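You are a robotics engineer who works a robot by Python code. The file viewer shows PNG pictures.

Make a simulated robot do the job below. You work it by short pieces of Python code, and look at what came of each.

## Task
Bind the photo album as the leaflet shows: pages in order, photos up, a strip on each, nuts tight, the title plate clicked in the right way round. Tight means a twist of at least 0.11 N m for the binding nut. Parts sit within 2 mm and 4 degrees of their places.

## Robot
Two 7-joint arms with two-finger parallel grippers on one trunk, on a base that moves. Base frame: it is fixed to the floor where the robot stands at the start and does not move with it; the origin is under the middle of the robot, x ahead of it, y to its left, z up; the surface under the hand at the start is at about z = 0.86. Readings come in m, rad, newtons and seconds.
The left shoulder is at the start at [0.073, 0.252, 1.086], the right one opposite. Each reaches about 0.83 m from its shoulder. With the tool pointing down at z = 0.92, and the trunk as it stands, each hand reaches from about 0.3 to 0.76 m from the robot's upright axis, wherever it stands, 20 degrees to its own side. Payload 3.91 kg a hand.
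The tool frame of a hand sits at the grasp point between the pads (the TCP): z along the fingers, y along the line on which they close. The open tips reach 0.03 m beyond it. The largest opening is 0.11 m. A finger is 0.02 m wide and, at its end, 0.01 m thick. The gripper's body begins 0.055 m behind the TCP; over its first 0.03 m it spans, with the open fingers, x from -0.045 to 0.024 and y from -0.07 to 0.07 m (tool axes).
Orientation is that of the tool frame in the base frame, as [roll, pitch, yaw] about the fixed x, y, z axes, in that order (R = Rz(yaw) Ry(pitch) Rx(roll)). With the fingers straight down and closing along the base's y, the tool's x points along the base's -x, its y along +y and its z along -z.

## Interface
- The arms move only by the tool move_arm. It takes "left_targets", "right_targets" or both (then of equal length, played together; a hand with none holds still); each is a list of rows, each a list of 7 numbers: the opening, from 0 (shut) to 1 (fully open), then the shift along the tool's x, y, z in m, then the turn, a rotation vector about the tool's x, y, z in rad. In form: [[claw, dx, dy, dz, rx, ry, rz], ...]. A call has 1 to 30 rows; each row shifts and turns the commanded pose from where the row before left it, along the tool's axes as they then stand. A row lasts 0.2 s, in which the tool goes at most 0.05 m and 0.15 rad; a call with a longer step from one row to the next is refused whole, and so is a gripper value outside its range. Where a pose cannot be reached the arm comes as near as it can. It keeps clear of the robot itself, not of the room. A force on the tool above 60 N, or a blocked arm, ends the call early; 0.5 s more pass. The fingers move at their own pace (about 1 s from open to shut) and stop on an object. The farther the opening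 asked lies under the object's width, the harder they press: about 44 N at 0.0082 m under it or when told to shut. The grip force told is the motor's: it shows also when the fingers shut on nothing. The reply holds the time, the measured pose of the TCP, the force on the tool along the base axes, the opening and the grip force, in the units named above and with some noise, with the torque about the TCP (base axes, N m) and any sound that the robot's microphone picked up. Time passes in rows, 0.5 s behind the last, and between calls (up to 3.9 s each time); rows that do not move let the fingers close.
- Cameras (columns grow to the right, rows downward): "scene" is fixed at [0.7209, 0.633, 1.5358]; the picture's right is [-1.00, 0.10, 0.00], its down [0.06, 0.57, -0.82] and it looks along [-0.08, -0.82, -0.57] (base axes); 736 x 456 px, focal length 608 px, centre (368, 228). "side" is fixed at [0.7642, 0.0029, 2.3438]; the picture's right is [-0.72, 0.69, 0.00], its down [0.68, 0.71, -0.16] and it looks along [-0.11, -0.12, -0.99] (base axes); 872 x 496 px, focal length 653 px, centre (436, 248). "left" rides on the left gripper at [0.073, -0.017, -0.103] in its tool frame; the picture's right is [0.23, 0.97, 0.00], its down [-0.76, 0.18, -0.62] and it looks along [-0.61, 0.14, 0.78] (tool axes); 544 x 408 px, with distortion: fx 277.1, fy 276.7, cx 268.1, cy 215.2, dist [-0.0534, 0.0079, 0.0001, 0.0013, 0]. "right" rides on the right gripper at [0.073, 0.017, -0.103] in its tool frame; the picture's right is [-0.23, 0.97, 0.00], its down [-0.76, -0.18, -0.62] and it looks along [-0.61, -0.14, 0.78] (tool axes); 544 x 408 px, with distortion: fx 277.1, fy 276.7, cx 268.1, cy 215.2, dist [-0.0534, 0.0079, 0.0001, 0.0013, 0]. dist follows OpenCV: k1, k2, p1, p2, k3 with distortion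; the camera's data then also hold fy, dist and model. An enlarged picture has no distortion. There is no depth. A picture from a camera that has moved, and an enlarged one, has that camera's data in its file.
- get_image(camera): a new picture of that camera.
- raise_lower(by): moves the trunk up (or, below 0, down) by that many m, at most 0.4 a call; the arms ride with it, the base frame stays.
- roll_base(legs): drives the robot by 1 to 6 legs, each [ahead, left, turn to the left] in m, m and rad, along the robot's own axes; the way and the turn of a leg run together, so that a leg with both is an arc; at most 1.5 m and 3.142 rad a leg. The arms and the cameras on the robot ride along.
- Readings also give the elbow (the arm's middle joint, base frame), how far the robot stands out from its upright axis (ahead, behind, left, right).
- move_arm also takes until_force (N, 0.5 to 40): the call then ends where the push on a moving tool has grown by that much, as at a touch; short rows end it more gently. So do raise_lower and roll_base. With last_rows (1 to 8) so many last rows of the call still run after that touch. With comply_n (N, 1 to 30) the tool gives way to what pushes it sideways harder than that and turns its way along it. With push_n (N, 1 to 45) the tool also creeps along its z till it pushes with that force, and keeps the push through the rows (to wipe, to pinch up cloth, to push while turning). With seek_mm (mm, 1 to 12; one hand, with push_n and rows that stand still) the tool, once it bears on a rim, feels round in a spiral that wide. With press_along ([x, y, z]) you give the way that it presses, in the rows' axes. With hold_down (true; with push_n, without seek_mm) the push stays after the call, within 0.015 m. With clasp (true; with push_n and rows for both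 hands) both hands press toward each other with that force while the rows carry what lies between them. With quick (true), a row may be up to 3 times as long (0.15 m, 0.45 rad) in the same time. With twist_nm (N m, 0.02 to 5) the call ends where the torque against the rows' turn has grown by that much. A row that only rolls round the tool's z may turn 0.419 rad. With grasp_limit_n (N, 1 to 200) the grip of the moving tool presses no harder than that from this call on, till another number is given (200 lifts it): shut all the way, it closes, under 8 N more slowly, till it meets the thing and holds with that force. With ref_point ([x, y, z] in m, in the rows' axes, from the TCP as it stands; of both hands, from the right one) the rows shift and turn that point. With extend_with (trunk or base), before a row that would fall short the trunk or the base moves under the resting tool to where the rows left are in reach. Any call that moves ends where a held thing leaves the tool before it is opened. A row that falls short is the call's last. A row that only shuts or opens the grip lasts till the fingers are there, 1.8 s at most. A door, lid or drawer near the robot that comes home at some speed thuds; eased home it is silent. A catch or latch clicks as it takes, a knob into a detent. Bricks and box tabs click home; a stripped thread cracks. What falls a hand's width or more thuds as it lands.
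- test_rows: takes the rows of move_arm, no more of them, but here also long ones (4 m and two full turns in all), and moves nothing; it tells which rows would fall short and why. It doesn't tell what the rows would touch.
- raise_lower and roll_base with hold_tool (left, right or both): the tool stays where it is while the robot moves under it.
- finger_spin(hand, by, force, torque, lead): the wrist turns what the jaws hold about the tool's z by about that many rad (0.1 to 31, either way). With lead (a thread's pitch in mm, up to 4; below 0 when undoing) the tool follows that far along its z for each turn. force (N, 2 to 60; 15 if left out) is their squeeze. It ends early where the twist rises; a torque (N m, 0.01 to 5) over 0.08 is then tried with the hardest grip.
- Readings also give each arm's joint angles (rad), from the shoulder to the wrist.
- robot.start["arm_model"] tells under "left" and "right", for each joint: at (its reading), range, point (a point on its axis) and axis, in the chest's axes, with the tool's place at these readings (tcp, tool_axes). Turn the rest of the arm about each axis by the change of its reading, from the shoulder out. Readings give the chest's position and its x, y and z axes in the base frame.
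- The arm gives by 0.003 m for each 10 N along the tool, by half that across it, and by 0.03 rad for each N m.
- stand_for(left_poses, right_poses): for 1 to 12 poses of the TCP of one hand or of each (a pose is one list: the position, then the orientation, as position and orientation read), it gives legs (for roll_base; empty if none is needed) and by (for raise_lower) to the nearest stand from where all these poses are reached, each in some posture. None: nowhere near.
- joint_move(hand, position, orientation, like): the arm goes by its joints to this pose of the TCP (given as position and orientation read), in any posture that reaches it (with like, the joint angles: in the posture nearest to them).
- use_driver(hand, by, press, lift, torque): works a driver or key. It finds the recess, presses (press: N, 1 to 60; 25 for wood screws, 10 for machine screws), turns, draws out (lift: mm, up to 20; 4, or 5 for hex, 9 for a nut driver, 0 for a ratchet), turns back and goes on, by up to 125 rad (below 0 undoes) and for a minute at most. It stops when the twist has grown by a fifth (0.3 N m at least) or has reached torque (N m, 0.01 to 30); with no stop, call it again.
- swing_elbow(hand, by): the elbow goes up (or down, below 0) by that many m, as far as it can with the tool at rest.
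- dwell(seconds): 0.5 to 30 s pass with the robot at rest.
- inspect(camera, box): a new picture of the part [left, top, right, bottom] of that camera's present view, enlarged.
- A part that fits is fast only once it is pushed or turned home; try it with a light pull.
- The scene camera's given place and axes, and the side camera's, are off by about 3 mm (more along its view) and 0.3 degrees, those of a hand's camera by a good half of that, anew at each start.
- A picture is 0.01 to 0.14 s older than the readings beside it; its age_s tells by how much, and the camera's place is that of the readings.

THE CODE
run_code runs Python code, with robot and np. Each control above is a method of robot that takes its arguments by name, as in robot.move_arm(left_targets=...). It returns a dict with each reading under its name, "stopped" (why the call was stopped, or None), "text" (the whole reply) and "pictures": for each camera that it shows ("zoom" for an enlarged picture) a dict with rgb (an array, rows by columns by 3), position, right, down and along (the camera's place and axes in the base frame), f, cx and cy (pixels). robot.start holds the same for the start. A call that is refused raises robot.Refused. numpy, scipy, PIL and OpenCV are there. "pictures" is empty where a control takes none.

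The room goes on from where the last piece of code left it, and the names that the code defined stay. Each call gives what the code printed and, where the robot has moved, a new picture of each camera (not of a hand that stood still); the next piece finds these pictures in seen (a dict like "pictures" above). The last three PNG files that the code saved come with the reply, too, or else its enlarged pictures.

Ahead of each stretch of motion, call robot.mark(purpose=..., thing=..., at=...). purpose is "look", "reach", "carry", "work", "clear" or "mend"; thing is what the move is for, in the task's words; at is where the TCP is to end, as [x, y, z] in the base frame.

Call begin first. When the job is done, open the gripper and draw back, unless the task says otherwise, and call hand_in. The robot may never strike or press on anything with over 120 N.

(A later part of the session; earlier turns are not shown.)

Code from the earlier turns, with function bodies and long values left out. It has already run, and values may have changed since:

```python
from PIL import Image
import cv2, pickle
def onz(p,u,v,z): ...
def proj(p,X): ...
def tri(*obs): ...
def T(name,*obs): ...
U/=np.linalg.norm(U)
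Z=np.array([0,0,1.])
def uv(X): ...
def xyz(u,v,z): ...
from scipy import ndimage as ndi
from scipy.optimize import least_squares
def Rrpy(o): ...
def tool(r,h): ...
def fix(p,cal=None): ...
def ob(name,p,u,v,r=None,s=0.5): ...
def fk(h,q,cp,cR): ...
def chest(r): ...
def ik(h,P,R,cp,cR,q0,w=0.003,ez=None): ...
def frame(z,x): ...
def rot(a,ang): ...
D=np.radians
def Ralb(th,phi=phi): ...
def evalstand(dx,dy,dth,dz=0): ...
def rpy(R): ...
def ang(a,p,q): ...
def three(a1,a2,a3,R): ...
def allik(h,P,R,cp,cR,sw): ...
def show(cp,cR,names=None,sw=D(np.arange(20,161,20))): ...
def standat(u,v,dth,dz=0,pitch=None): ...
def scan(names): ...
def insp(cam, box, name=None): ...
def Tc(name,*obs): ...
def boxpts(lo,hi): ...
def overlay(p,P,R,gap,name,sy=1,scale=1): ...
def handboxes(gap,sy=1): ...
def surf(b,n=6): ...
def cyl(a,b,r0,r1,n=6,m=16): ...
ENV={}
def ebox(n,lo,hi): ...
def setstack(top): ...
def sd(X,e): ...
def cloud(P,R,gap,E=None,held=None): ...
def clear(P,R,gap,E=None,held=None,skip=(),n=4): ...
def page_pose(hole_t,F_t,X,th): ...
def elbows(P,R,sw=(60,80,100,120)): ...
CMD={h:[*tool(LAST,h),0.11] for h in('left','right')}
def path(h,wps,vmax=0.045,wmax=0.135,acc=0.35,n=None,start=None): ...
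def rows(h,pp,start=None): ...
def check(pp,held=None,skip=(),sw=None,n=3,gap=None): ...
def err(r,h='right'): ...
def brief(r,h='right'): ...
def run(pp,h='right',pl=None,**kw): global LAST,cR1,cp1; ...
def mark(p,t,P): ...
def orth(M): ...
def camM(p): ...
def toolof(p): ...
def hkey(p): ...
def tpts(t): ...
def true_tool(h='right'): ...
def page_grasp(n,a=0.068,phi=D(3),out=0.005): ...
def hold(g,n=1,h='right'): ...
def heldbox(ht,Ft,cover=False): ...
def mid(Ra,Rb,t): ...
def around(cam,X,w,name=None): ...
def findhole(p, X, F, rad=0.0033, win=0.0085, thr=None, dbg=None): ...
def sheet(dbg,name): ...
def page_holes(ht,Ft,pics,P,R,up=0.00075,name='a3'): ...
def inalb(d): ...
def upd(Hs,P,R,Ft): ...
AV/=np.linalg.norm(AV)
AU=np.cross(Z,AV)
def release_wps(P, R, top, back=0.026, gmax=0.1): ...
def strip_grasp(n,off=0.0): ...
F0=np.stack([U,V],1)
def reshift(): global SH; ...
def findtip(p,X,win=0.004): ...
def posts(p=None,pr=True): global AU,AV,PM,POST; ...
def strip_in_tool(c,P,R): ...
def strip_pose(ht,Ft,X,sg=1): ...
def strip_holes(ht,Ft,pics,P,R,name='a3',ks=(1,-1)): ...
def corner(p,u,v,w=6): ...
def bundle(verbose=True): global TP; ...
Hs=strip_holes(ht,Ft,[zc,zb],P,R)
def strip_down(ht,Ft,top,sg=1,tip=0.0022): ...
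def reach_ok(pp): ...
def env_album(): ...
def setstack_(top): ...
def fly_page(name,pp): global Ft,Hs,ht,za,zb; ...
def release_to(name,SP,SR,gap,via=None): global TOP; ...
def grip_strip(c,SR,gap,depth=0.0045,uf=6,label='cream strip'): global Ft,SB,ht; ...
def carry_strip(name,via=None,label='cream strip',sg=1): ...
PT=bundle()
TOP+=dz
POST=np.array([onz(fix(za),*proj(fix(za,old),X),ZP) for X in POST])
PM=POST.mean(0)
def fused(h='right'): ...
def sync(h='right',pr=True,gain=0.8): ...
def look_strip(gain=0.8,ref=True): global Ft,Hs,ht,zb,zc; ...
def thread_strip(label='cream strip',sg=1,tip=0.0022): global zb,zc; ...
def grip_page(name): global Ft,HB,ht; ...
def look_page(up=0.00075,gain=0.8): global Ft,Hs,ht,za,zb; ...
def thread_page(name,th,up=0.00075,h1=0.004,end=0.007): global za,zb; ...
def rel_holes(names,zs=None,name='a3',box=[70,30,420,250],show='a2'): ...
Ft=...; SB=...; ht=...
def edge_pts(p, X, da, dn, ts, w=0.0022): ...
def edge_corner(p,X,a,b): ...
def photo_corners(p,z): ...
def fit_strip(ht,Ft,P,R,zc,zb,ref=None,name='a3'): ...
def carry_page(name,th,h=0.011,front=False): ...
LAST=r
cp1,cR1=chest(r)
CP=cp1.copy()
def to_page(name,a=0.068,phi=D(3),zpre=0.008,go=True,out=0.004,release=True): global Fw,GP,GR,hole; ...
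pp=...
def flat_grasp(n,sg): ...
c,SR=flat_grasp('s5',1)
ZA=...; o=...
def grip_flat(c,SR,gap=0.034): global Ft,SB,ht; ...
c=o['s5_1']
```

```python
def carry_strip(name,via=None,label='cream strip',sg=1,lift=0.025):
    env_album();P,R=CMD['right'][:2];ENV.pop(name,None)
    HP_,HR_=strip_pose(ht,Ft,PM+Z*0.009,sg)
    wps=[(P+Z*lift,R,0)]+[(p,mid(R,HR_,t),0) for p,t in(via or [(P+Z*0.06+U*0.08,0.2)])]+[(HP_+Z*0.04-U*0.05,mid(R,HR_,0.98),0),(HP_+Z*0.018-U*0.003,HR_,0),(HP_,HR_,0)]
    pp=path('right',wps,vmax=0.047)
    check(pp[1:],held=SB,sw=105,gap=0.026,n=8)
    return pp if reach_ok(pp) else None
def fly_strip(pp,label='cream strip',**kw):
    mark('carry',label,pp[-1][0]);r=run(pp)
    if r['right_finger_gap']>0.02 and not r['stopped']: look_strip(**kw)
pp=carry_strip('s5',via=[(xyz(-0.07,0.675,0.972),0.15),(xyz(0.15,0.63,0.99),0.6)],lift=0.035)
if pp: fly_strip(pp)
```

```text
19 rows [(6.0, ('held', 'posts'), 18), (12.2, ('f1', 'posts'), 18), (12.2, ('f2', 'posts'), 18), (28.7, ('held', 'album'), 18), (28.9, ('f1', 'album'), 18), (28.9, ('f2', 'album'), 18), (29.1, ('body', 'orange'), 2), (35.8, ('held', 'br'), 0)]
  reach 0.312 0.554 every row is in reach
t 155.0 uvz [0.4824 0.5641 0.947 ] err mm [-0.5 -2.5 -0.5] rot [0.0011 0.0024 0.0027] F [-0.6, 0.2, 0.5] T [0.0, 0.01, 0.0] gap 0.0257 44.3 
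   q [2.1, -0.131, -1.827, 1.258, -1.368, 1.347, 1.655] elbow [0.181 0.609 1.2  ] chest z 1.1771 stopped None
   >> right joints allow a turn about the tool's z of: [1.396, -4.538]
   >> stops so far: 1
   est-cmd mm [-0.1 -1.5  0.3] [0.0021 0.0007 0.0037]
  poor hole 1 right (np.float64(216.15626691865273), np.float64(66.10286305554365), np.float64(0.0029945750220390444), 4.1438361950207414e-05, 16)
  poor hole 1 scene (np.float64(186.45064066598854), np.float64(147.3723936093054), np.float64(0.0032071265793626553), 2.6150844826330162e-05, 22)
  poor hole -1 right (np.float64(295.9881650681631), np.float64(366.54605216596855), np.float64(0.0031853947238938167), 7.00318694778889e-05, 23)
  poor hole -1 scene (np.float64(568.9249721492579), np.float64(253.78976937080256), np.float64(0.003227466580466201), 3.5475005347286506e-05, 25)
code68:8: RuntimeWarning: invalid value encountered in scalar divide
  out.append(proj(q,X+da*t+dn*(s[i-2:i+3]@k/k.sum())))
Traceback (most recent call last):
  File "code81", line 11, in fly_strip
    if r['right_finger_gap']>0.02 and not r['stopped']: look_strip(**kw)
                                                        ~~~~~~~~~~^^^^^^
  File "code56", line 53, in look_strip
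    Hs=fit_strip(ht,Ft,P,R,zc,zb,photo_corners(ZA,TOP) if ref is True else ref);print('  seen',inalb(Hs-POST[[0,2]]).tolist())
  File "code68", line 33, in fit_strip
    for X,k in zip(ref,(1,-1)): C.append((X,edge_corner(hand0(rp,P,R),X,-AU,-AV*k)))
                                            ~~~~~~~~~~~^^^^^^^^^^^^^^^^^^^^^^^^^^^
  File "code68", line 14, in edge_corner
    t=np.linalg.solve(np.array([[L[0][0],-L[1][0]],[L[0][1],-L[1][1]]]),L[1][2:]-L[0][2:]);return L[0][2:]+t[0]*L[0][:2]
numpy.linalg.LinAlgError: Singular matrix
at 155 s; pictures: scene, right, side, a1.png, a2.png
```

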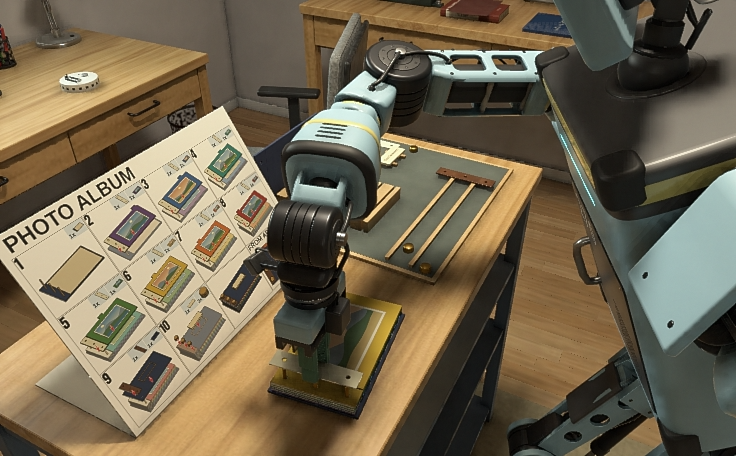

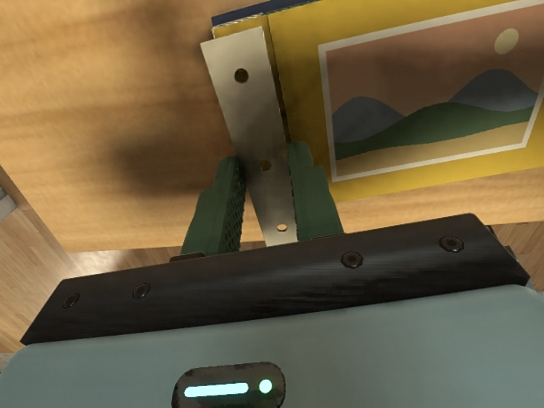

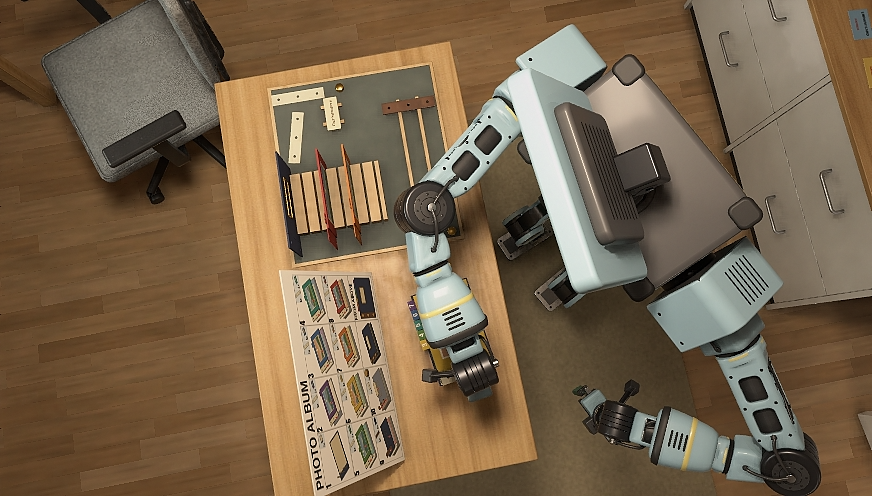

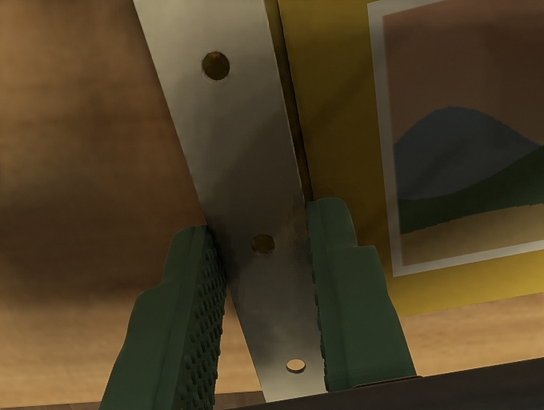

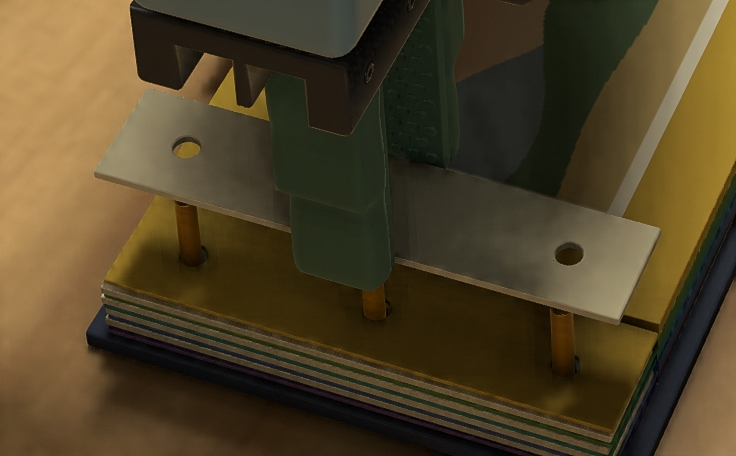

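```python
def findhole(p,X,F,rad=0.0033,win=0.0085,thr=None,dbg=None):
    q=fix(p);N=69;g=np.linspace(-win,win,N);st=g[1]-g[0];gx,gy=np.meshgrid(g,g);d=np.hypot(gx,gy)
    A=np.stack([np.ones_like(gx),gx/win,gy/win],-1);rgb=p['rgb'].astype(float)
    def patch(C):
        W=C+gx[...,None]*F[:,0]+gy[...,None]*F[:,1];w=proj(q,W.reshape(-1,3))-0.5
        return np.stack([ndi.map_coordinates(rgb[...,k],[w[:,1],w[:,0]],order=1,mode='nearest') for k in range(3)],-1).reshape(N,N,3)
    def diff(im,m):
        e=np.linalg.norm(im-np.median(im[m],0),axis=2)
        for it in range(3):
            k=m&(e<=np.percentile(e[m],65));co=np.linalg.lstsq(A[k],im[k],rcond=None)[0];e=np.linalg.norm(im-A@co,axis=2)
        return e,np.linalg.norm(co[0])
    C=np.array(X,float);dist,b=diff(patch(C),d<win);t=thr or max(10,0.11*b)
    m=np.clip(dist/(2*t),0,1);ring=(d>rad*1.2)&(d<rad*1.6);k=(d<rad)*1.0/(d<rad).sum()-ring*1.0/ring.sum()
    sc=cv2.filter2D(m,-1,k,borderType=cv2.BORDER_REPLICATE);sc[d>win-rad*0.7]=-9;i,j=np.unravel_index(sc.argmax(),sc.shape);C=C+g[j]*F[:,0]+g[i]*F[:,1]
    for it in range(3):
        dist,b=diff(patch(C),(d>rad*1.3)&(d<rad*1.7));pts=[];rr=np.linspace(rad*(1.45 if it<1 else 1.25),rad*0.5,40)
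        for a in np.linspace(0,2*np.pi,48,endpoint=False):
            pr=ndi.map_coordinates(dist,[rr*np.sin(a)/st+(N-1)/2,rr*np.cos(a)/st+(N-1)/2],order=1)
            ii=np.nonzero(pr>t)[0]
            if not len(ii):continue
            top=pr[ii[0]:ii[0]+11].max();lv=max(t,0.5*top);ii=np.nonzero(pr>=lv)[0][0]
            if ii==0:continue
            r_=rr[ii-1]+(rr[ii]-rr[ii-1])*(lv-pr[ii-1])/(pr[ii]-pr[ii-1]);pts.append((r_*np.cos(a),r_*np.sin(a)))
        if len(pts)<12:return None
        pts=np.array(pts);o=least_squares(lambda x:np.hypot(pts[:,0]-x[0],pts[:,1]-x[1])-x[2],[0,0,rad],loss='cauchy',f_scale=0.00015)
        C=C+o.x[0]*F[:,0]+o.x[1]*F[:,1]
    w=proj(q,C)
    if dbg is not None:dbg.append((p,C,F,o.x[2]))
    return w[0],w[1],o.x[2],float(np.median(np.abs(o.fun))),len(pts)
def edge_pts(p,X,da,dn,ts,w=0.0024):
    q=fix(p);g=p['rgb'].astype(float).min(2);s=np.linspace(-w,w,49);out=[]
    for t in ts:
        W=X+da*t+np.outer(s,dn);pr=np.mean([ndi.map_coordinates(g,(proj(q,W+da*e)-0.5).T[::-1],order=1,mode='nearest') for e in(-.0005,0,.0005)],0)
        d=np.gradient(ndi.gaussian_filter1d(pr,1.5));i=d[2:-2].argmax()+2;k=np.clip(d[i-2:i+3],0,None)**2+1e-9
        out.append(proj(q,X+da*t+dn*(s[i-2:i+3]@k/k.sum())))
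    return np.array(out)
print(inalb(photo_corners(ZA,TOP)-PM))
look_strip(gain=0)
```

```text
[[-39.09  43.2  -22.72]
 [-39.11 -43.66 -22.72]]
   est-cmd mm [-0.  -0.3  0.1] [0.0004 0.0001 0.0007]
  fit [-1.6 -0.   0.1 -0.5  1.2 -0.3  0.8 -0.1  0.2 -0.   0.1 -0.4] res [-0.6 -0.3  1.  -0.2 -0.1 -0.3 -0.1 -0.2  0.9  2.2  1.3 -0.1]
  seen [[-0.41, -1.88, 8.97], [-0.66, -1.8, 9.21]]
at 155 s; pictures: a1.png, a2.png, a3.png
```

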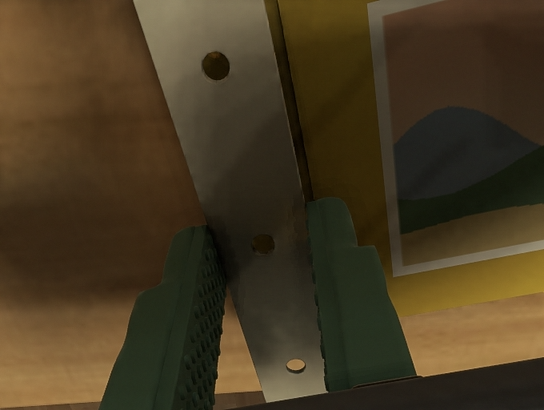

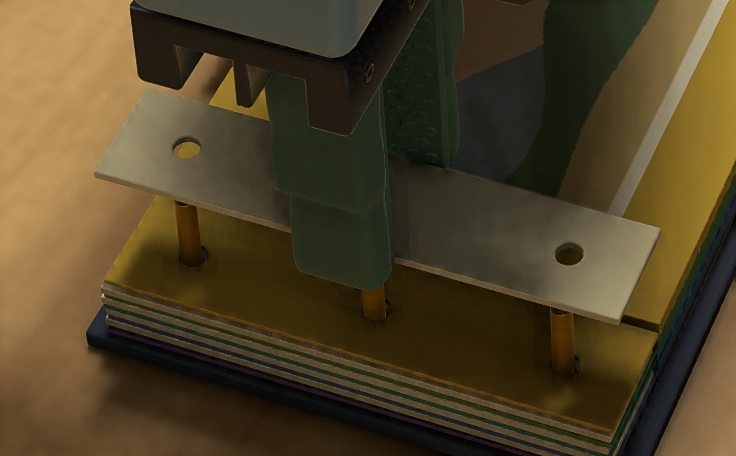

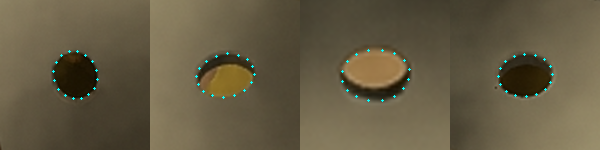

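```python
def fused(h='right'):
    global CP
    CP=cp1.copy() if np.linalg.norm(cp1-CP)>0.002 else CP+0.3*(cp1-CP)
    Pc,Rc=true_tool(h);Pr,Rr=tool(LAST,h);Pr=Pr+xyz(.0005,.0005,.00065)
    Pf=fk(h,LAST[h+'_joint angles'],CP,cR1)[0]+xyz(.0004,.00005,0)
    P=(Pc+Pr+0.7*Pf)/2.7;P[2]=(Pc[2]+Pr[2])/2
    return P,mid(Rc,Rr,0.5)
thread_strip()
```

```text
t 156.8 uvz [0.4831 0.5662 0.92  ] err mm [-0.5 -0.9 -0.4] rot [0.0022 0.0023 0.0024] F [-0.1, 1.3, -0.5] T [-0.01, 0.01, 0.02] gap 0.0257 44.1 
   q [2.053, -0.143, -1.859, 1.232, -1.398, 1.314, 1.644] elbow [0.184 0.601 1.182] chest z 1.1771 stopped None
   >> right joints allow a turn about the tool's z of: [1.396, -4.538]
   >> stops so far: 1
   est-cmd mm [-0.4 -0.5  0.1] [0.0015 0.0008 0.003 ]
at 157 s; pictures: scene, right, side, a1.png, a2.png
```

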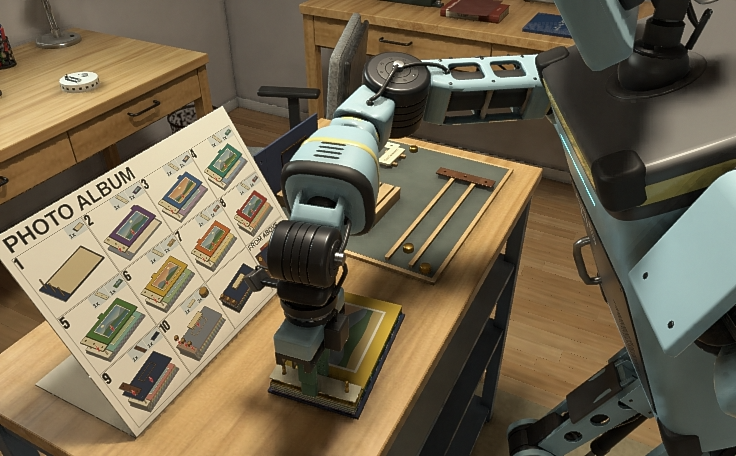

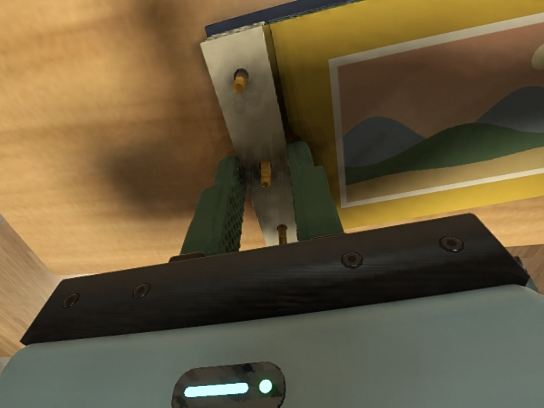

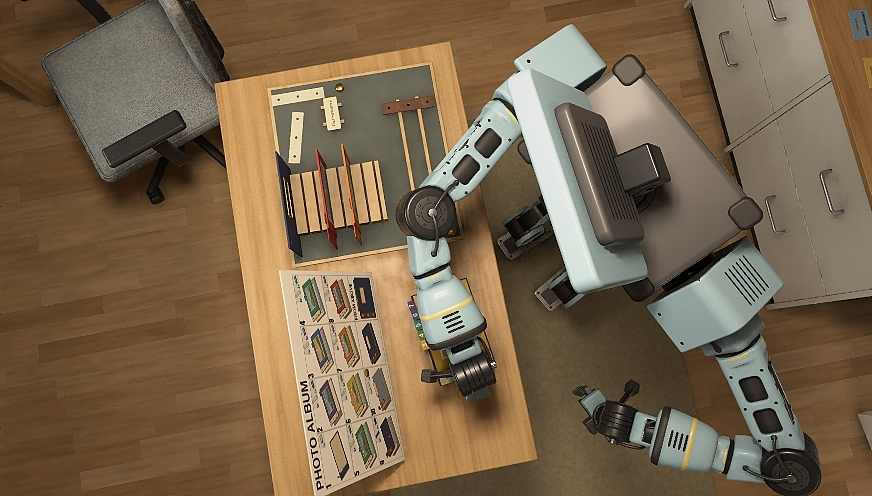

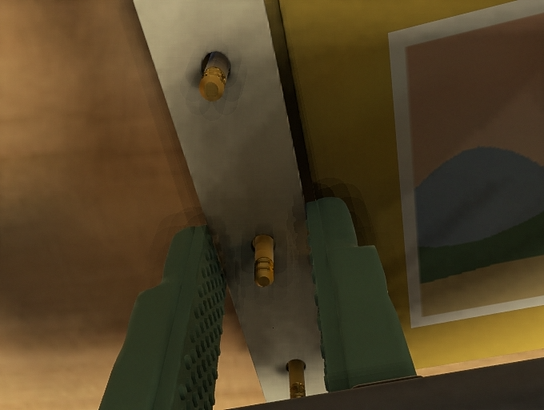

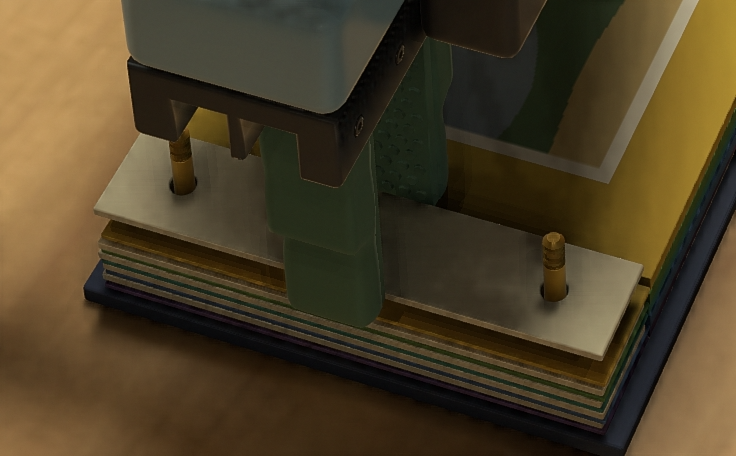

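```python
ok=False
if to_page('orange',a=0.068,phi=D(7)):
    za=around('side',PM,146,'a1');zb=around('scene',PM-Z*0.02,123,'a2');posts(za)
    if grip_page('orange'):
        pp=carry_page('orange',10,front=True);ok=reach_ok(pp)
```

```text
17 rows [(11.9, ('f1', 'orange'), 16), (12.1, ('f2', 'orange'), 16), (23.9, ('drv', 'plate'), 16), (35.6, ('drv', 'nut3'), 16), (37.9, ('drv', 'tray'), 16), (37.9, ('f1', 'red'), 16)]
  reach 0.31 0.558 every row is in reach
  reach 0.31 0.558 every row is in reach
t 161.7 uvz [-0.0809  0.7521  0.9449] err mm [-1.8 -0.  -0.1] rot [ 0.0004  0.0044 -0.0034] F [0.5, 0.2, 0.5] T [-0.01, -0.02, 0.03] gap 0.0148 0.0 
   q [2.171, 1.613, -2.379, 1.489, 0.141, 1.239, -2.189] elbow [-0.32   0.501  1.15 ] chest z 1.1736 stopped None
   >> right joints allow a turn about the tool's z of: [5.061, -0.698]
   >> stops so far: 1
   est-cmd mm [-1.9 -0.   0.8] [-0.0003  0.004  -0.0033]
  post moved [ 0.02 -0.22  0.  ] d 3.1  post moved [-0.04 -0.18  0.  ] d 3.1  post moved [ 0.01 -0.1   0.  ] d 3.0
  PM [0.4829 0.5672 0.9114] span 0.09196276580530731
t 162.9 uvz [-0.0406  0.7514  0.9365] err mm [ 0.5 -0.8 -0.5] rot [-0.003  -0.0056  0.0017] F [0.1, -0.1, -0.1] T [-0.01, 0.02, 0.01] gap 0.0148 0.0 
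   q [2.135, 1.55, -2.379, 1.564, 0.204, 1.126, -2.25] elbow [-0.312  0.516  1.146] chest z 1.1736 stopped None
   >> right joints allow a turn about the tool's z of: [5.236, -0.698]
   >> stops so far: 1
   est-cmd mm [ 0.8 -0.3 -0.1] [-0.0036 -0.0056  0.0004]
t 163.5 uvz [-0.0406  0.7516  0.9366] err mm [ 0.  -0.5 -0.3] rot [-0.0012 -0.0022 -0.0006] F [-0.3, -1.5, 0.4] T [-0.04, -0.07, 0.05] gap 0.0033 44.3 
   q [2.135, 1.55, -2.379, 1.564, 0.204, 1.126, -2.25] elbow [-0.312  0.516  1.146] chest z 1.1736 stopped None
   >> right joints allow a turn about the tool's z of: [5.236, -0.698]
   >> stops so far: 1
17 rows [(12.8, ('held', 'posts'), 16), (30.5, ('held', 'album'), 16), (30.9, ('drv', 'plate'), 0), (38.3, ('f1', 'rack'), 0), (38.3, ('f2', 'rack'), 0), (42.1, ('wrist', 'rack'), 16), (42.8, ('body', 'rails'), 16)]
  over rack [-14, 12, 41, 56, 68, 84, 103, 123, 142] [0, 0, -19, -44, -62, -77, -91, -102, -113]
  reach 0.319 0.492 every row is in reach
at 164 s; pictures: scene, right, side, a1.png, a2.png
```

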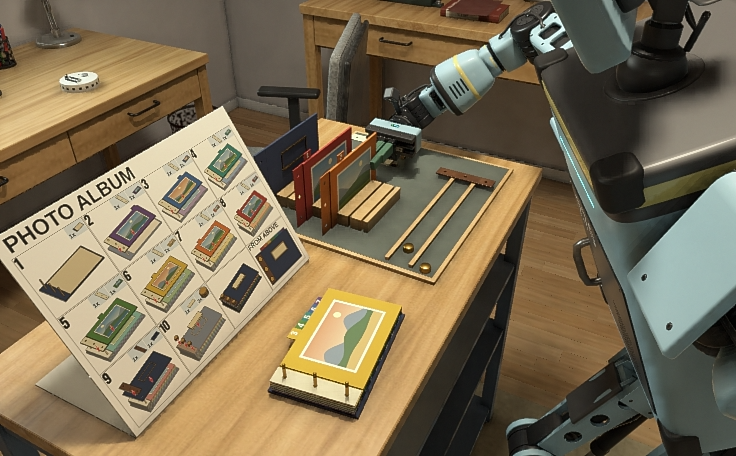

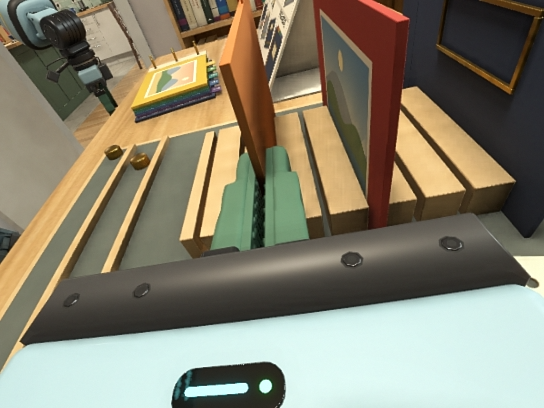

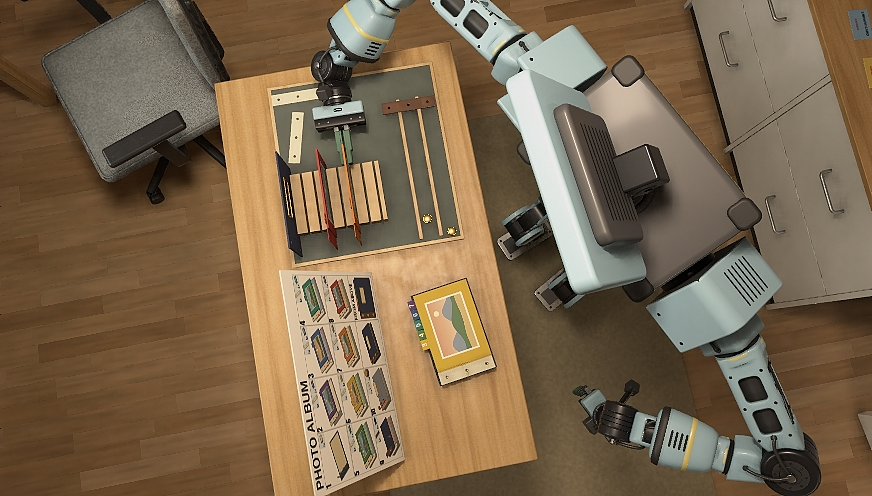

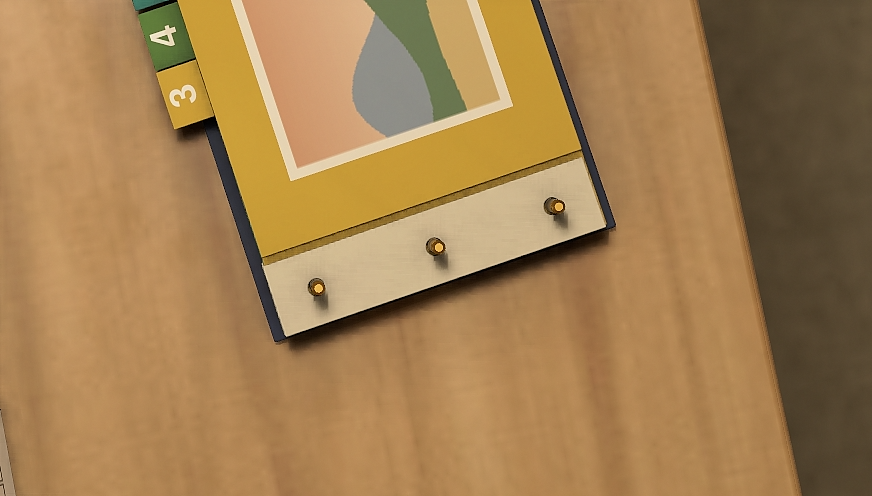

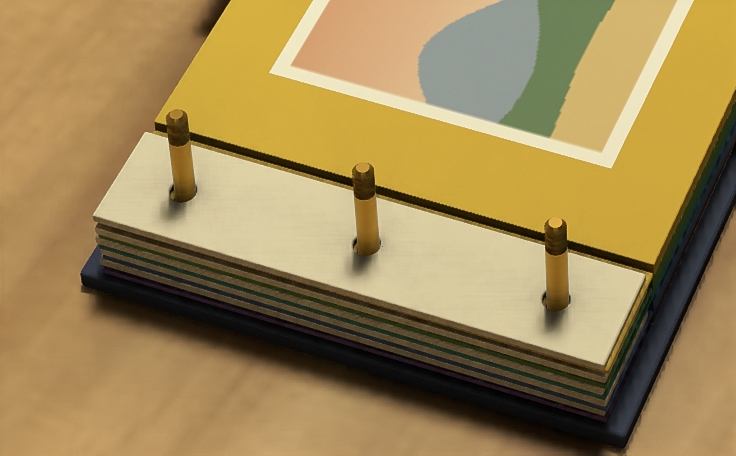

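```python
for k in(1,-1):
    X=PM-AU*0.0385+AV*0.0435*k;X[2]=TOP
    Y,e=tri(*[(fix(p),*edge_corner(p,X,-AU,-AV*k)) for p in(za,zb)]);print('top',Y[2],TOP,e)
zf=insp('right',[420,0,544,110]);Image.fromarray(zf['rgb']).save('frame.png')
fly_page('orange',pp)
if np.abs(inalb(Hs-POST)[:,:2]).max()<5 and inalb(Hs-POST)[:,2].min()>5: thread_page('orange',10,end=0.0055)
Image.fromarray(zf['rgb']).save('a3.png')
```

```text
top 0.886384128930672 0.8886638489389502 [6.217689123922894e-05, 6.217689123947031e-05]
top 0.8862598157388224 0.8886638489389502 [3.9950494230686747e-05, 3.995049423096587e-05]
t 167.3 uvz [0.2937 0.598  0.9559] err mm [-0.4 -2.5 -1.1] rot [-0.0017  0.0005  0.002 ] F [0.7, -0.8, -0.1] T [-0.05, 0.05, 0.02] gap 0.0033 44.7 
   q [1.583, 0.991, -1.686, 2.07, -0.031, 0.258, -0.421] elbow [-0.179  0.632  1.084] chest z 1.1777 stopped None
   >> right joints allow a turn about the tool's z of: [4.363, -3.665]
   >> stops so far: 1
   est-cmd mm [ 0.3 -2.5 -0.4] [-0.0022 -0.0002  0.0007]
     side d 6.25 res 0.03 n 48     scene d 6.50 res 0.04 n 48  vs model [-0.2  0.4  0.6] ray miss 0.1
     side d 6.32 res 0.03 n 48     scene d 6.41 res 0.03 n 48  vs model [-0.2  0.4  0.6] ray miss 0.08
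     side d 6.26 res 0.03 n 48     scene d 6.39 res 0.05 n 48  vs model [-0.1  0.4  0.6] ray miss 0.07
[[ 0.25 -1.66 11.33]
 [ 0.33 -1.65 11.26]
 [ 0.31 -1.67 11.13]]
t 168.2 uvz [0.2937 0.6005 0.9486] err mm [-0.6  0.  -0.8] rot [-0.0024 -0.0004 -0.0012] F [-0.5, -0.6, -0.4] T [-0.02, 0.04, 0.02] gap 0.0033 43.9 
   q [1.562, 0.99, -1.679, 2.051, -0.033, 0.272, -0.433] elbow [-0.178  0.629  1.082] chest z 1.1777 stopped None
   >> right joints allow a turn about the tool's z of: [4.363, -3.491]
   >> stops so far: 1
   est-cmd mm [-0.2  0.4  0.2] [-0.0022 -0.0014 -0.0015]
     side d 6.30 res 0.03 n 48     scene d 6.42 res 0.04 n 48  vs model [-0.6  0.7  0.5] ray miss 0.03
     side d 6.41 res 0.04 n 48     scene d 6.40 res 0.05 n 48  vs model [-0.6  0.7  0.4] ray miss 0.02
     side d 6.26 res 0.03 n 48     scene d 6.38 res 0.04 n 48  vs model [-0.5  0.6  0.4] ray miss 0.04
[[-0.87  0.85  4.43]
 [-0.82  0.88  4.3 ]
 [-0.71  0.81  4.33]]
6 rows [(15.0, ('body', 'rails'), 5), (15.6, ('body', 'rimL'), 5), (20.5, ('body', 'table'), 5), (20.6, ('body', 'tray'), 5)]
t 169.8 uvz [0.2939 0.5994 0.9292] err mm [-1.  -0.5  1.5] rot [ 0.0023 -0.0008  0.0026] F [-0.2, -2.2, -0.4] T [-0.04, 0.06, -0.03] gap 0.0033 43.7 
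   q [1.494, 0.965, -1.653, 2.004, -0.038, 0.298, -0.473] elbow [-0.175  0.631  1.066] chest z 1.1777 stopped None
   >> right joints allow a turn about the tool's z of: [4.538, -3.491]
   >> stops so far: 1
   est-cmd mm [0.4 0.3 1.2] [ 0.0016 -0.0012  0.0024]
at 170 s; pictures: scene, right, side, a1.png, a2.png, a3.png
```

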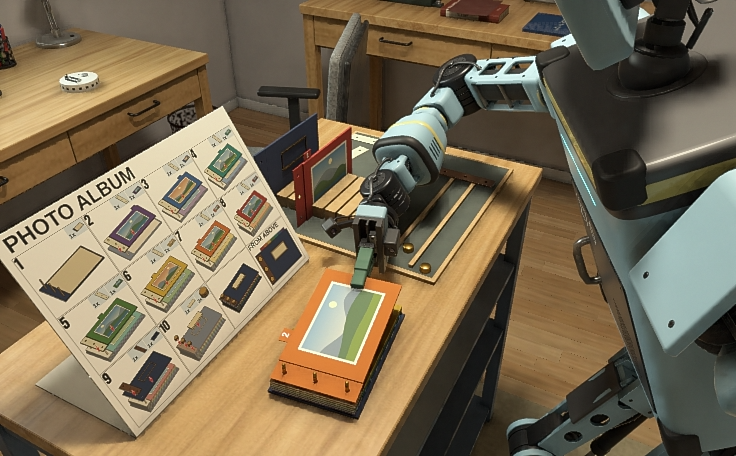

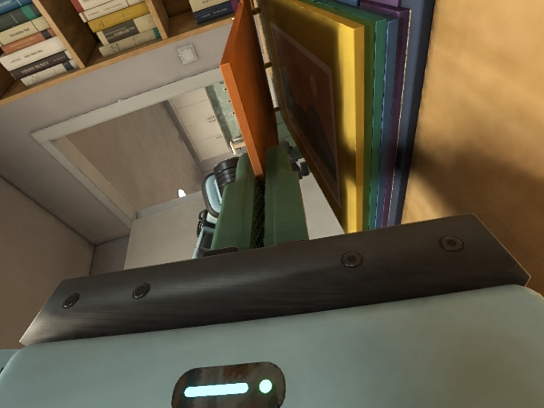

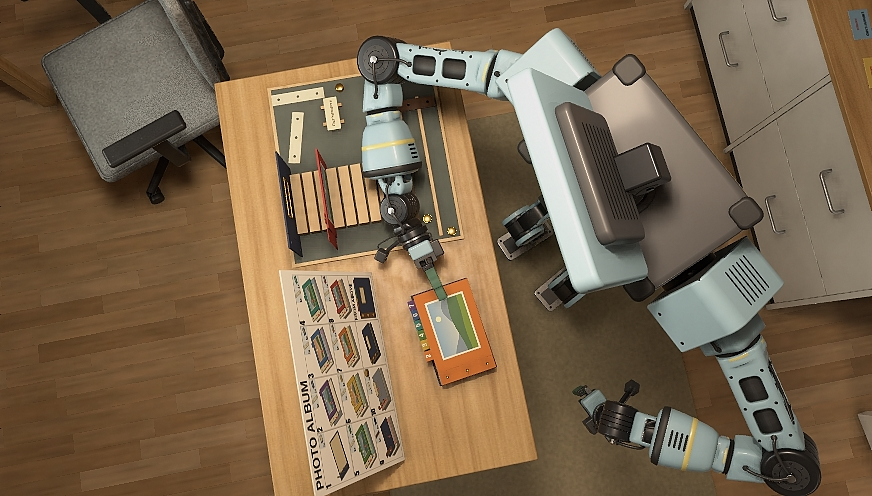

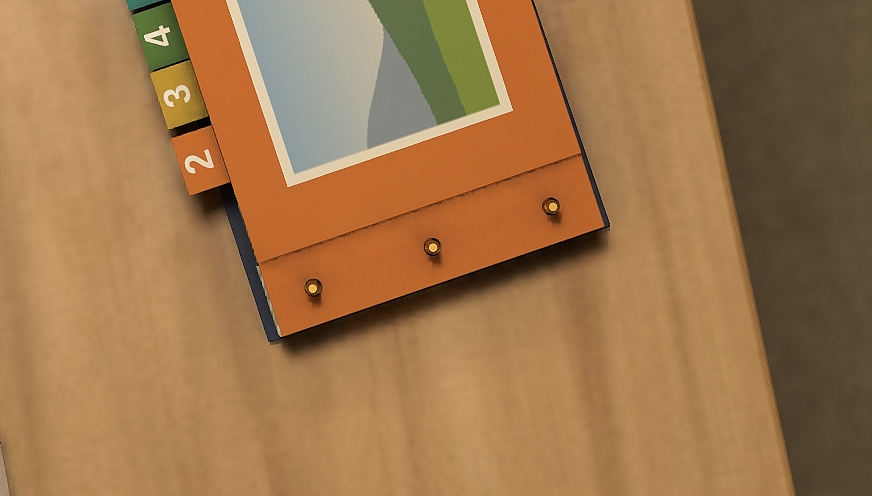

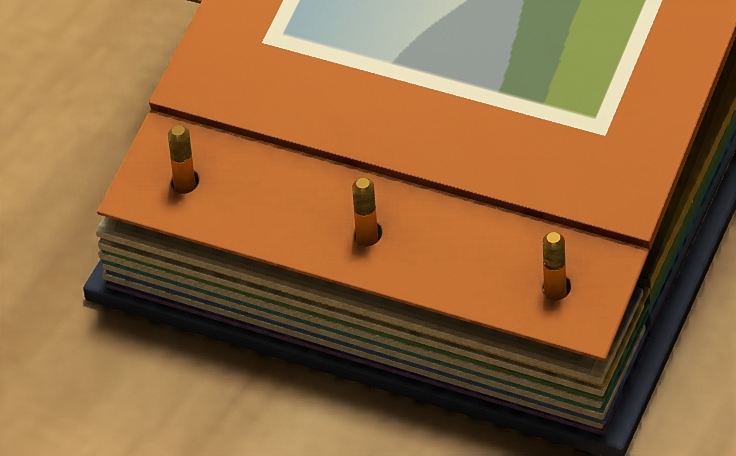

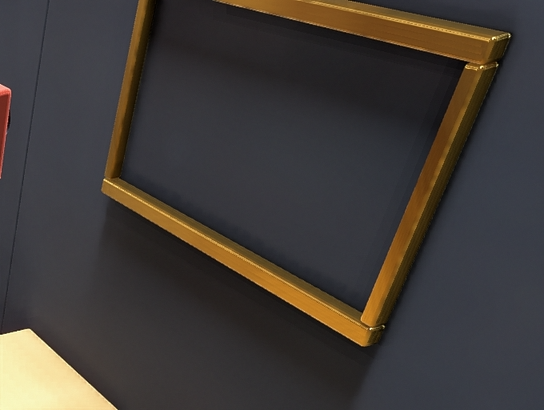

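```python
TOP=0.8863
def release_to(name,SP,SR,gap,via=None,thick=0.004):
    global TOP
    env_album();P,R=CMD['right'][:2];g,at=release_wps(P,R,TOP)
    wps=[at(-AU*0.004+Z*0.001,10),at(-AU*0.016+Z*0.002,22),at(-AU*0.028+Z*0.007,32),at(-AU*0.040+Z*0.045,48)]
    R4=wps[-1][1]
    wps+=[(p,mid(R4,SR,t),0.5*(g+gap)) for p,t in(via or [])]
    wps+=[(SP+Z*0.025,SR,gap),(SP,SR,gap)]
    pp=hold(g,2)+path('right',wps,vmax=0.047,wmax=0.145,start=(P,R,g))
    print('g',g);check(pp,sw=100,n=4);check(pp[8:],sw=100,n=8)
    if len(pp)<=30 and reach_ok(pp):
        mark('clear',name,SP);r=run(pp);sync();TOP+=thick;return True
z=around('side',xyz(-0.115,0.867,0.872),146,'a1');d=PT['s7_0'].copy();PT['s7_1']=d+xyz(0.045,0.0097,0);PT['s7_2']=d+xyz(0.09,0.0194,0)
for n in('s7_0','s7_1','s7_2'):
    f=findhole(z,PT[n],F0);X=onz(fix(z),f[0],f[1],PT[n][2]);print(n,uv(X),np.round(uv(X-PT[n])*1000,1),f[2:]);PT[n]=X
c,SR=flat_grasp('s7',1);print(uv(c),uv(SR[:,0]))
if release_to('orange page',c+Z*0.042,SR,0.036,via=[(xyz(0.10,0.65,1.0),0.45),(xyz(-0.09,0.74,1.01),0.85)]):
    ZA=za=around('side',PM,146,'a1');posts(za)
    o=rel_holes(['s7_0','s7_1','s7_2'])
```

```text
s7_0 [-0.1596  0.8569  0.8723] [-0.1 -0.3  0. ] (np.float64(0.0031654623658086546), 3.956117153163007e-05, 48)
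s7_1 [-0.1146  0.8665  0.8723] [-0.2 -0.3 -0. ] (np.float64(0.0031776841060899763), 2.8575544655261515e-05, 48)
s7_2 [-0.0697  0.8762  0.8723] [-0.2 -0.4  0. ] (np.float64(0.0031907836629887863), 2.429034287372892e-05, 48)
[-0.1146  0.8665  0.8723] [-0.9777 -0.2102  0.    ]
g 0.046000000000000034
26 rows [(3.1, ('f1b', 'album'), 0), (4.2, ('f1', 'album'), 0), (15.3, ('f1', 'tray'), 25), (15.3, ('f2', 'tray'), 25)]
18 rows [(15.3, ('f1', 'tray'), 17), (15.3, ('f2', 'tray'), 17), (23.3, ('f1', 'table'), 17), (23.3, ('f2', 'table'), 17), (29.1, ('drv', 'cover'), 16), (37.7, ('f1', 'plate'), 17), (42.7, ('body', 'red'), 15), (44.1, ('drv', 'red'), 15)]
  reach 0.306 0.533 every row is in reach
t 176.0 uvz [-0.1157  0.8667  0.9115] err mm [-1.1  0.2 -2.8] rot [ 0.0072  0.0026 -0.0016] F [0.2, -0.1, 0.4] T [0.0, 0.01, 0.01] gap 0.0366 0.1 
   q [2.274, 1.241, -2.152, 1.379, -1.408, 1.288, 2.325] elbow [-0.241  0.6    1.185] chest z 1.1714 stopped None
   >> right joints allow a turn about the tool's z of: [0.698, -5.236]
   >> stops so far: 1
   est-cmd mm [-0.4  0.2 -1.4] [0.0086 0.003  0.    ]
  post moved [ 0.06 -0.03  0.  ] d 3.1  post moved [0.06 0.02 0.  ] d 3.1  post moved [0.04 0.01 0.  ] d 3.0
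  PM [0.483  0.5671 0.9114] span 0.09192438186425633
   s7_0 vs model [-0.73 -0.32  0.  ] d 6.46 in tool [46.5  0.1 40.8]
   s7_1 vs model [-0.46 -0.24  0.  ] d 6.42 in tool [ 0.2  0.1 40.9]
   s7_2 vs model [-0.39 -0.27  0.  ] d 6.37 in tool [-45.8   0.1  40.9]
at 176 s; pictures: scene, right, side, a1.png, a2.png, a3.png
```

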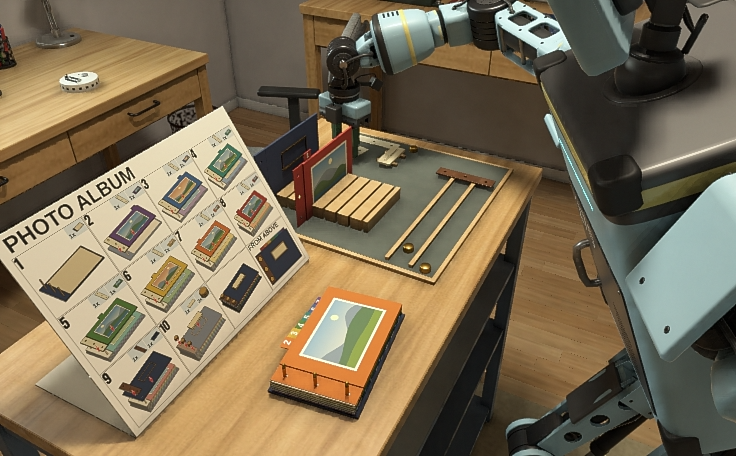

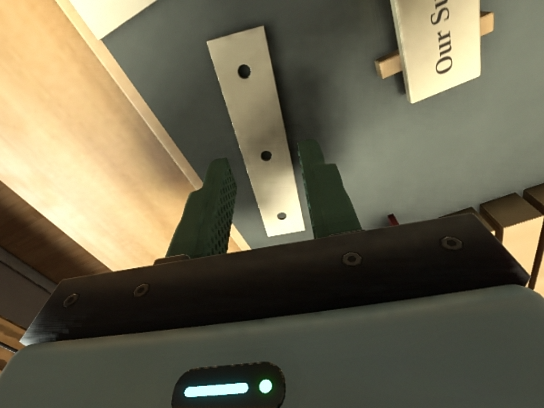

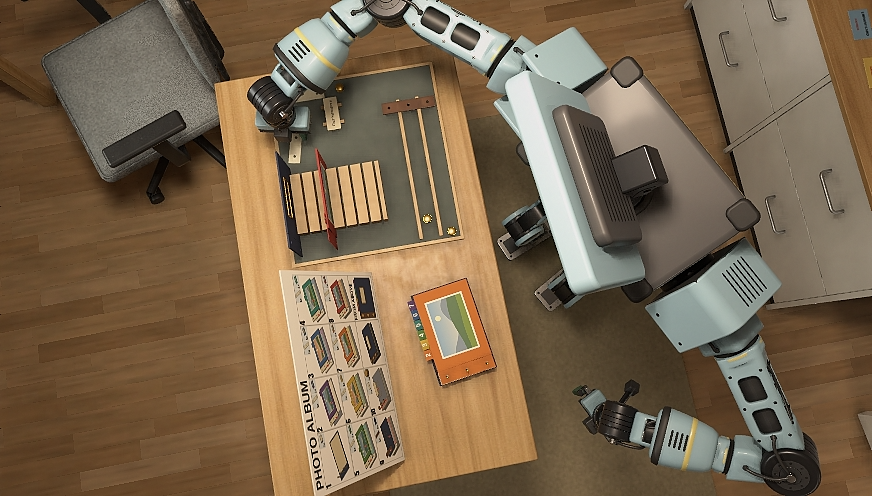

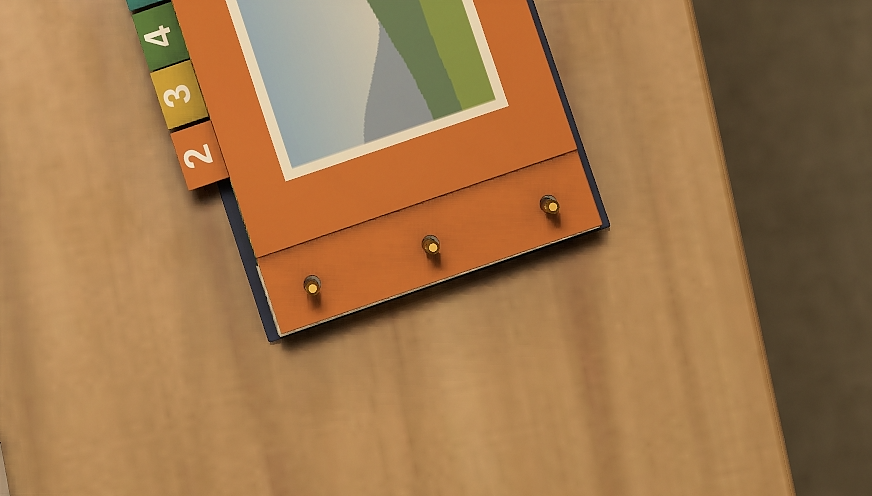

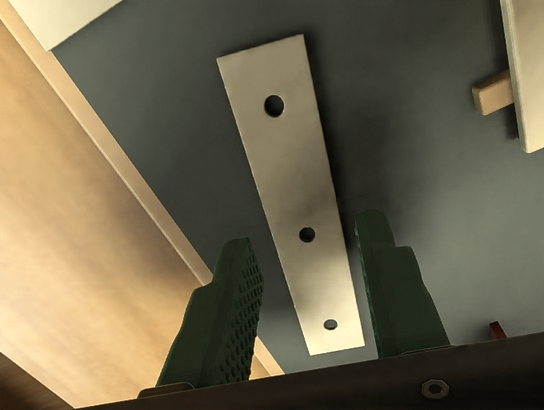

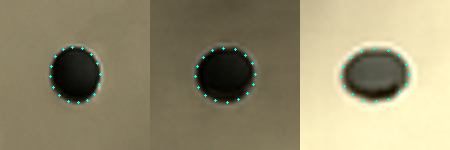

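```python
c=o['s7_1']
if grip_flat(c,SR):
    pp=carry_strip('s7',via=[(xyz(-0.128,0.80,0.965),0.05),(xyz(-0.09,0.70,0.985),0.25),(xyz(0.15,0.635,0.99),0.65)],lift=0.03)
    if pp: fly_strip(pp)
```

```text
t 177.9 uvz [-0.1145  0.8643  0.8984] err mm [ 0.6 -2.   1.6] rot [-0.003   0.0014 -0.0026] F [0.2, -0.4, -0.7] T [0.0, -0.01, 0.0] gap 0.0342 0.1 
   q [2.244, 1.243, -2.152, 1.386, -1.421, 1.251, 2.334] elbow [-0.241  0.6    1.182] chest z 1.1713 stopped stopped in row 6 (right hand): the force on the tool changed by as much as was asked; the commanded pose now lies on the row's line, as far along as the tool got
   >> right joints allow a turn about the tool's z of: [0.698, -5.236]
   >> stops so far: 1
   >> stopped in row 6 (right hand): the force on the tool changed by as much as was asked; the commanded pose now lies on the row's line, as far along as the tool got
   est-cmd mm [ 0.8 -1.2  2.7] [-0.0016  0.0012 -0.001 ]
  tips below the strip top by 2.8
t 178.5 uvz [-0.1146  0.8644  0.8984] err mm [-0.3 -0.8 -1.1] rot [-0.0013  0.0002 -0.0016] F [-0.6, -0.2, 0.5] T [0.0, -0.01, 0.0] gap 0.0255 43.8 
   q [2.244, 1.243, -2.152, 1.386, -1.421, 1.251, 2.334] elbow [-0.241  0.6    1.182] chest z 1.1714 stopped None
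   >> right joints allow a turn about the tool's z of: [0.698, -5.236]
   >> stops so far: 1
  in tool [0.0006 0.     0.0272]
20 rows [(6.0, ('held', 'posts'), 19), (12.2, ('f1', 'posts'), 19), (12.2, ('f2', 'posts'), 19), (19.5, ('held', 'cover'), 0), (27.1, ('held', 'album'), 19), (27.2, ('held', 'red'), 1), (27.3, ('f1', 'album'), 19), (27.3, ('f2', 'album'), 19)]
  reach 0.319 0.554 every row is in reach
t 183.2 uvz [0.4806 0.5681 0.9458] err mm [-2.3  1.5 -1.8] rot [-0.0042 -0.004   0.0014] F [0.4, -0.7, 0.0] T [0.03, 0.01, 0.02] gap 0.0255 44.1 
   q [2.119, -0.133, -1.834, 1.253, -1.36, 1.351, 1.648] elbow [0.18  0.608 1.197] chest z 1.1711 stopped None
   >> right joints allow a turn about the tool's z of: [1.396, -4.538]
   >> stops so far: 1
   est-cmd mm [-1.6  1.5 -1.5] [-0.0032 -0.0037  0.0018]
  fit [-0.   0.4 -0.4  0.1 -0.2  0.8 -0.5 -0.1  0.6 -0.6  2.3  0.1] res [-0.1  0.3  0.5 -0.1  0.  -0.6 -0.6 -0.2 -0.3  0.1  0.4 -0.3]
  seen [[-1.0, 0.5, 6.71], [-1.26, 0.42, 6.72]]
at 183 s; pictures: scene, right, side, a1.png, a2.png, a3.png
```

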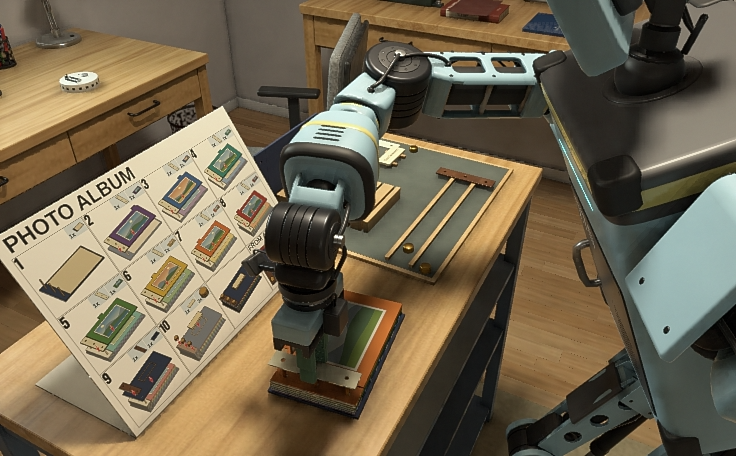

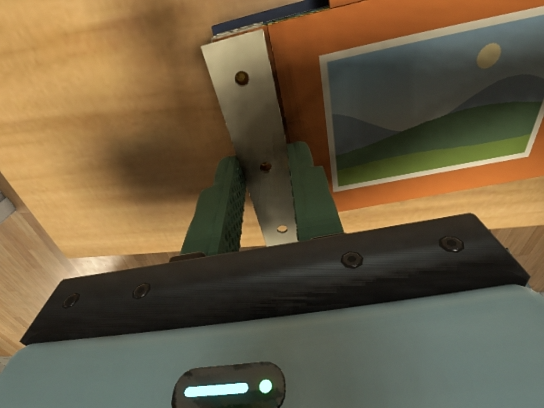

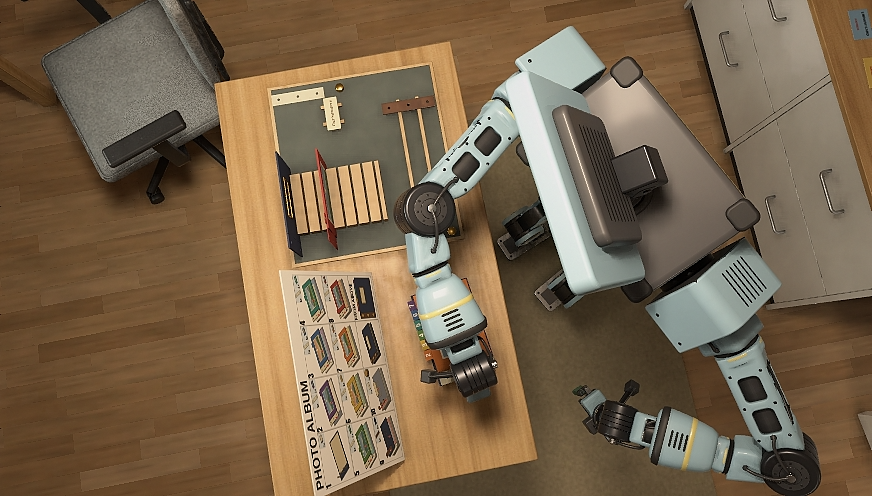

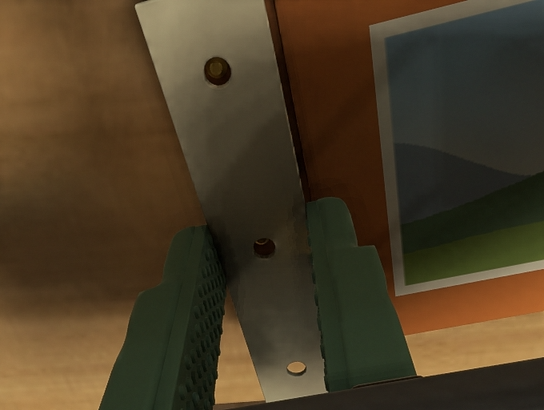

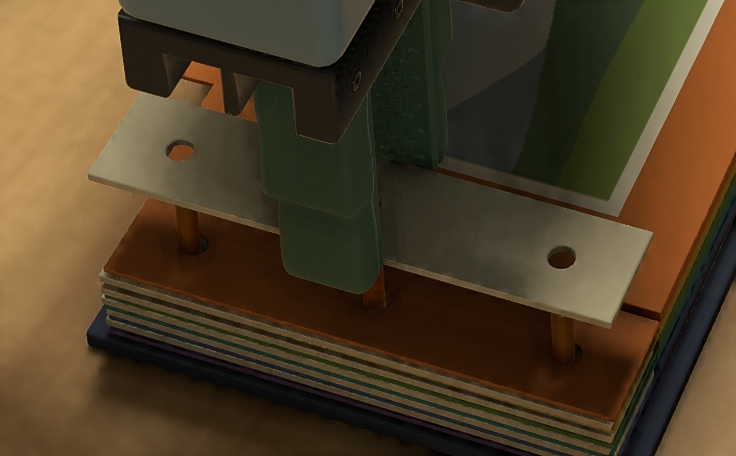

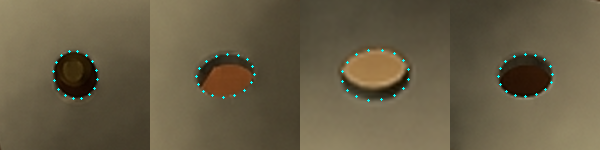

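```python
thread_strip()
```

```text
t 184.7 uvz [0.4832 0.5664 0.9216] err mm [ 0.7 -0.7 -0.4] rot [-0.002  -0.0043  0.0008] F [-0.5, 0.4, -0.3] T [0.02, 0.02, 0.02] gap 0.0255 44.5 
   q [2.079, -0.145, -1.861, 1.236, -1.386, 1.319, 1.648] elbow [0.186 0.608 1.182] chest z 1.1711 stopped None
   >> right joints allow a turn about the tool's z of: [1.396, -4.538]
   >> stops so far: 1
   est-cmd mm [0.6 0.1 0.4] [-0.0025 -0.0045  0.0021]
at 185 s; pictures: scene, right, side, a1.png, a2.png
```

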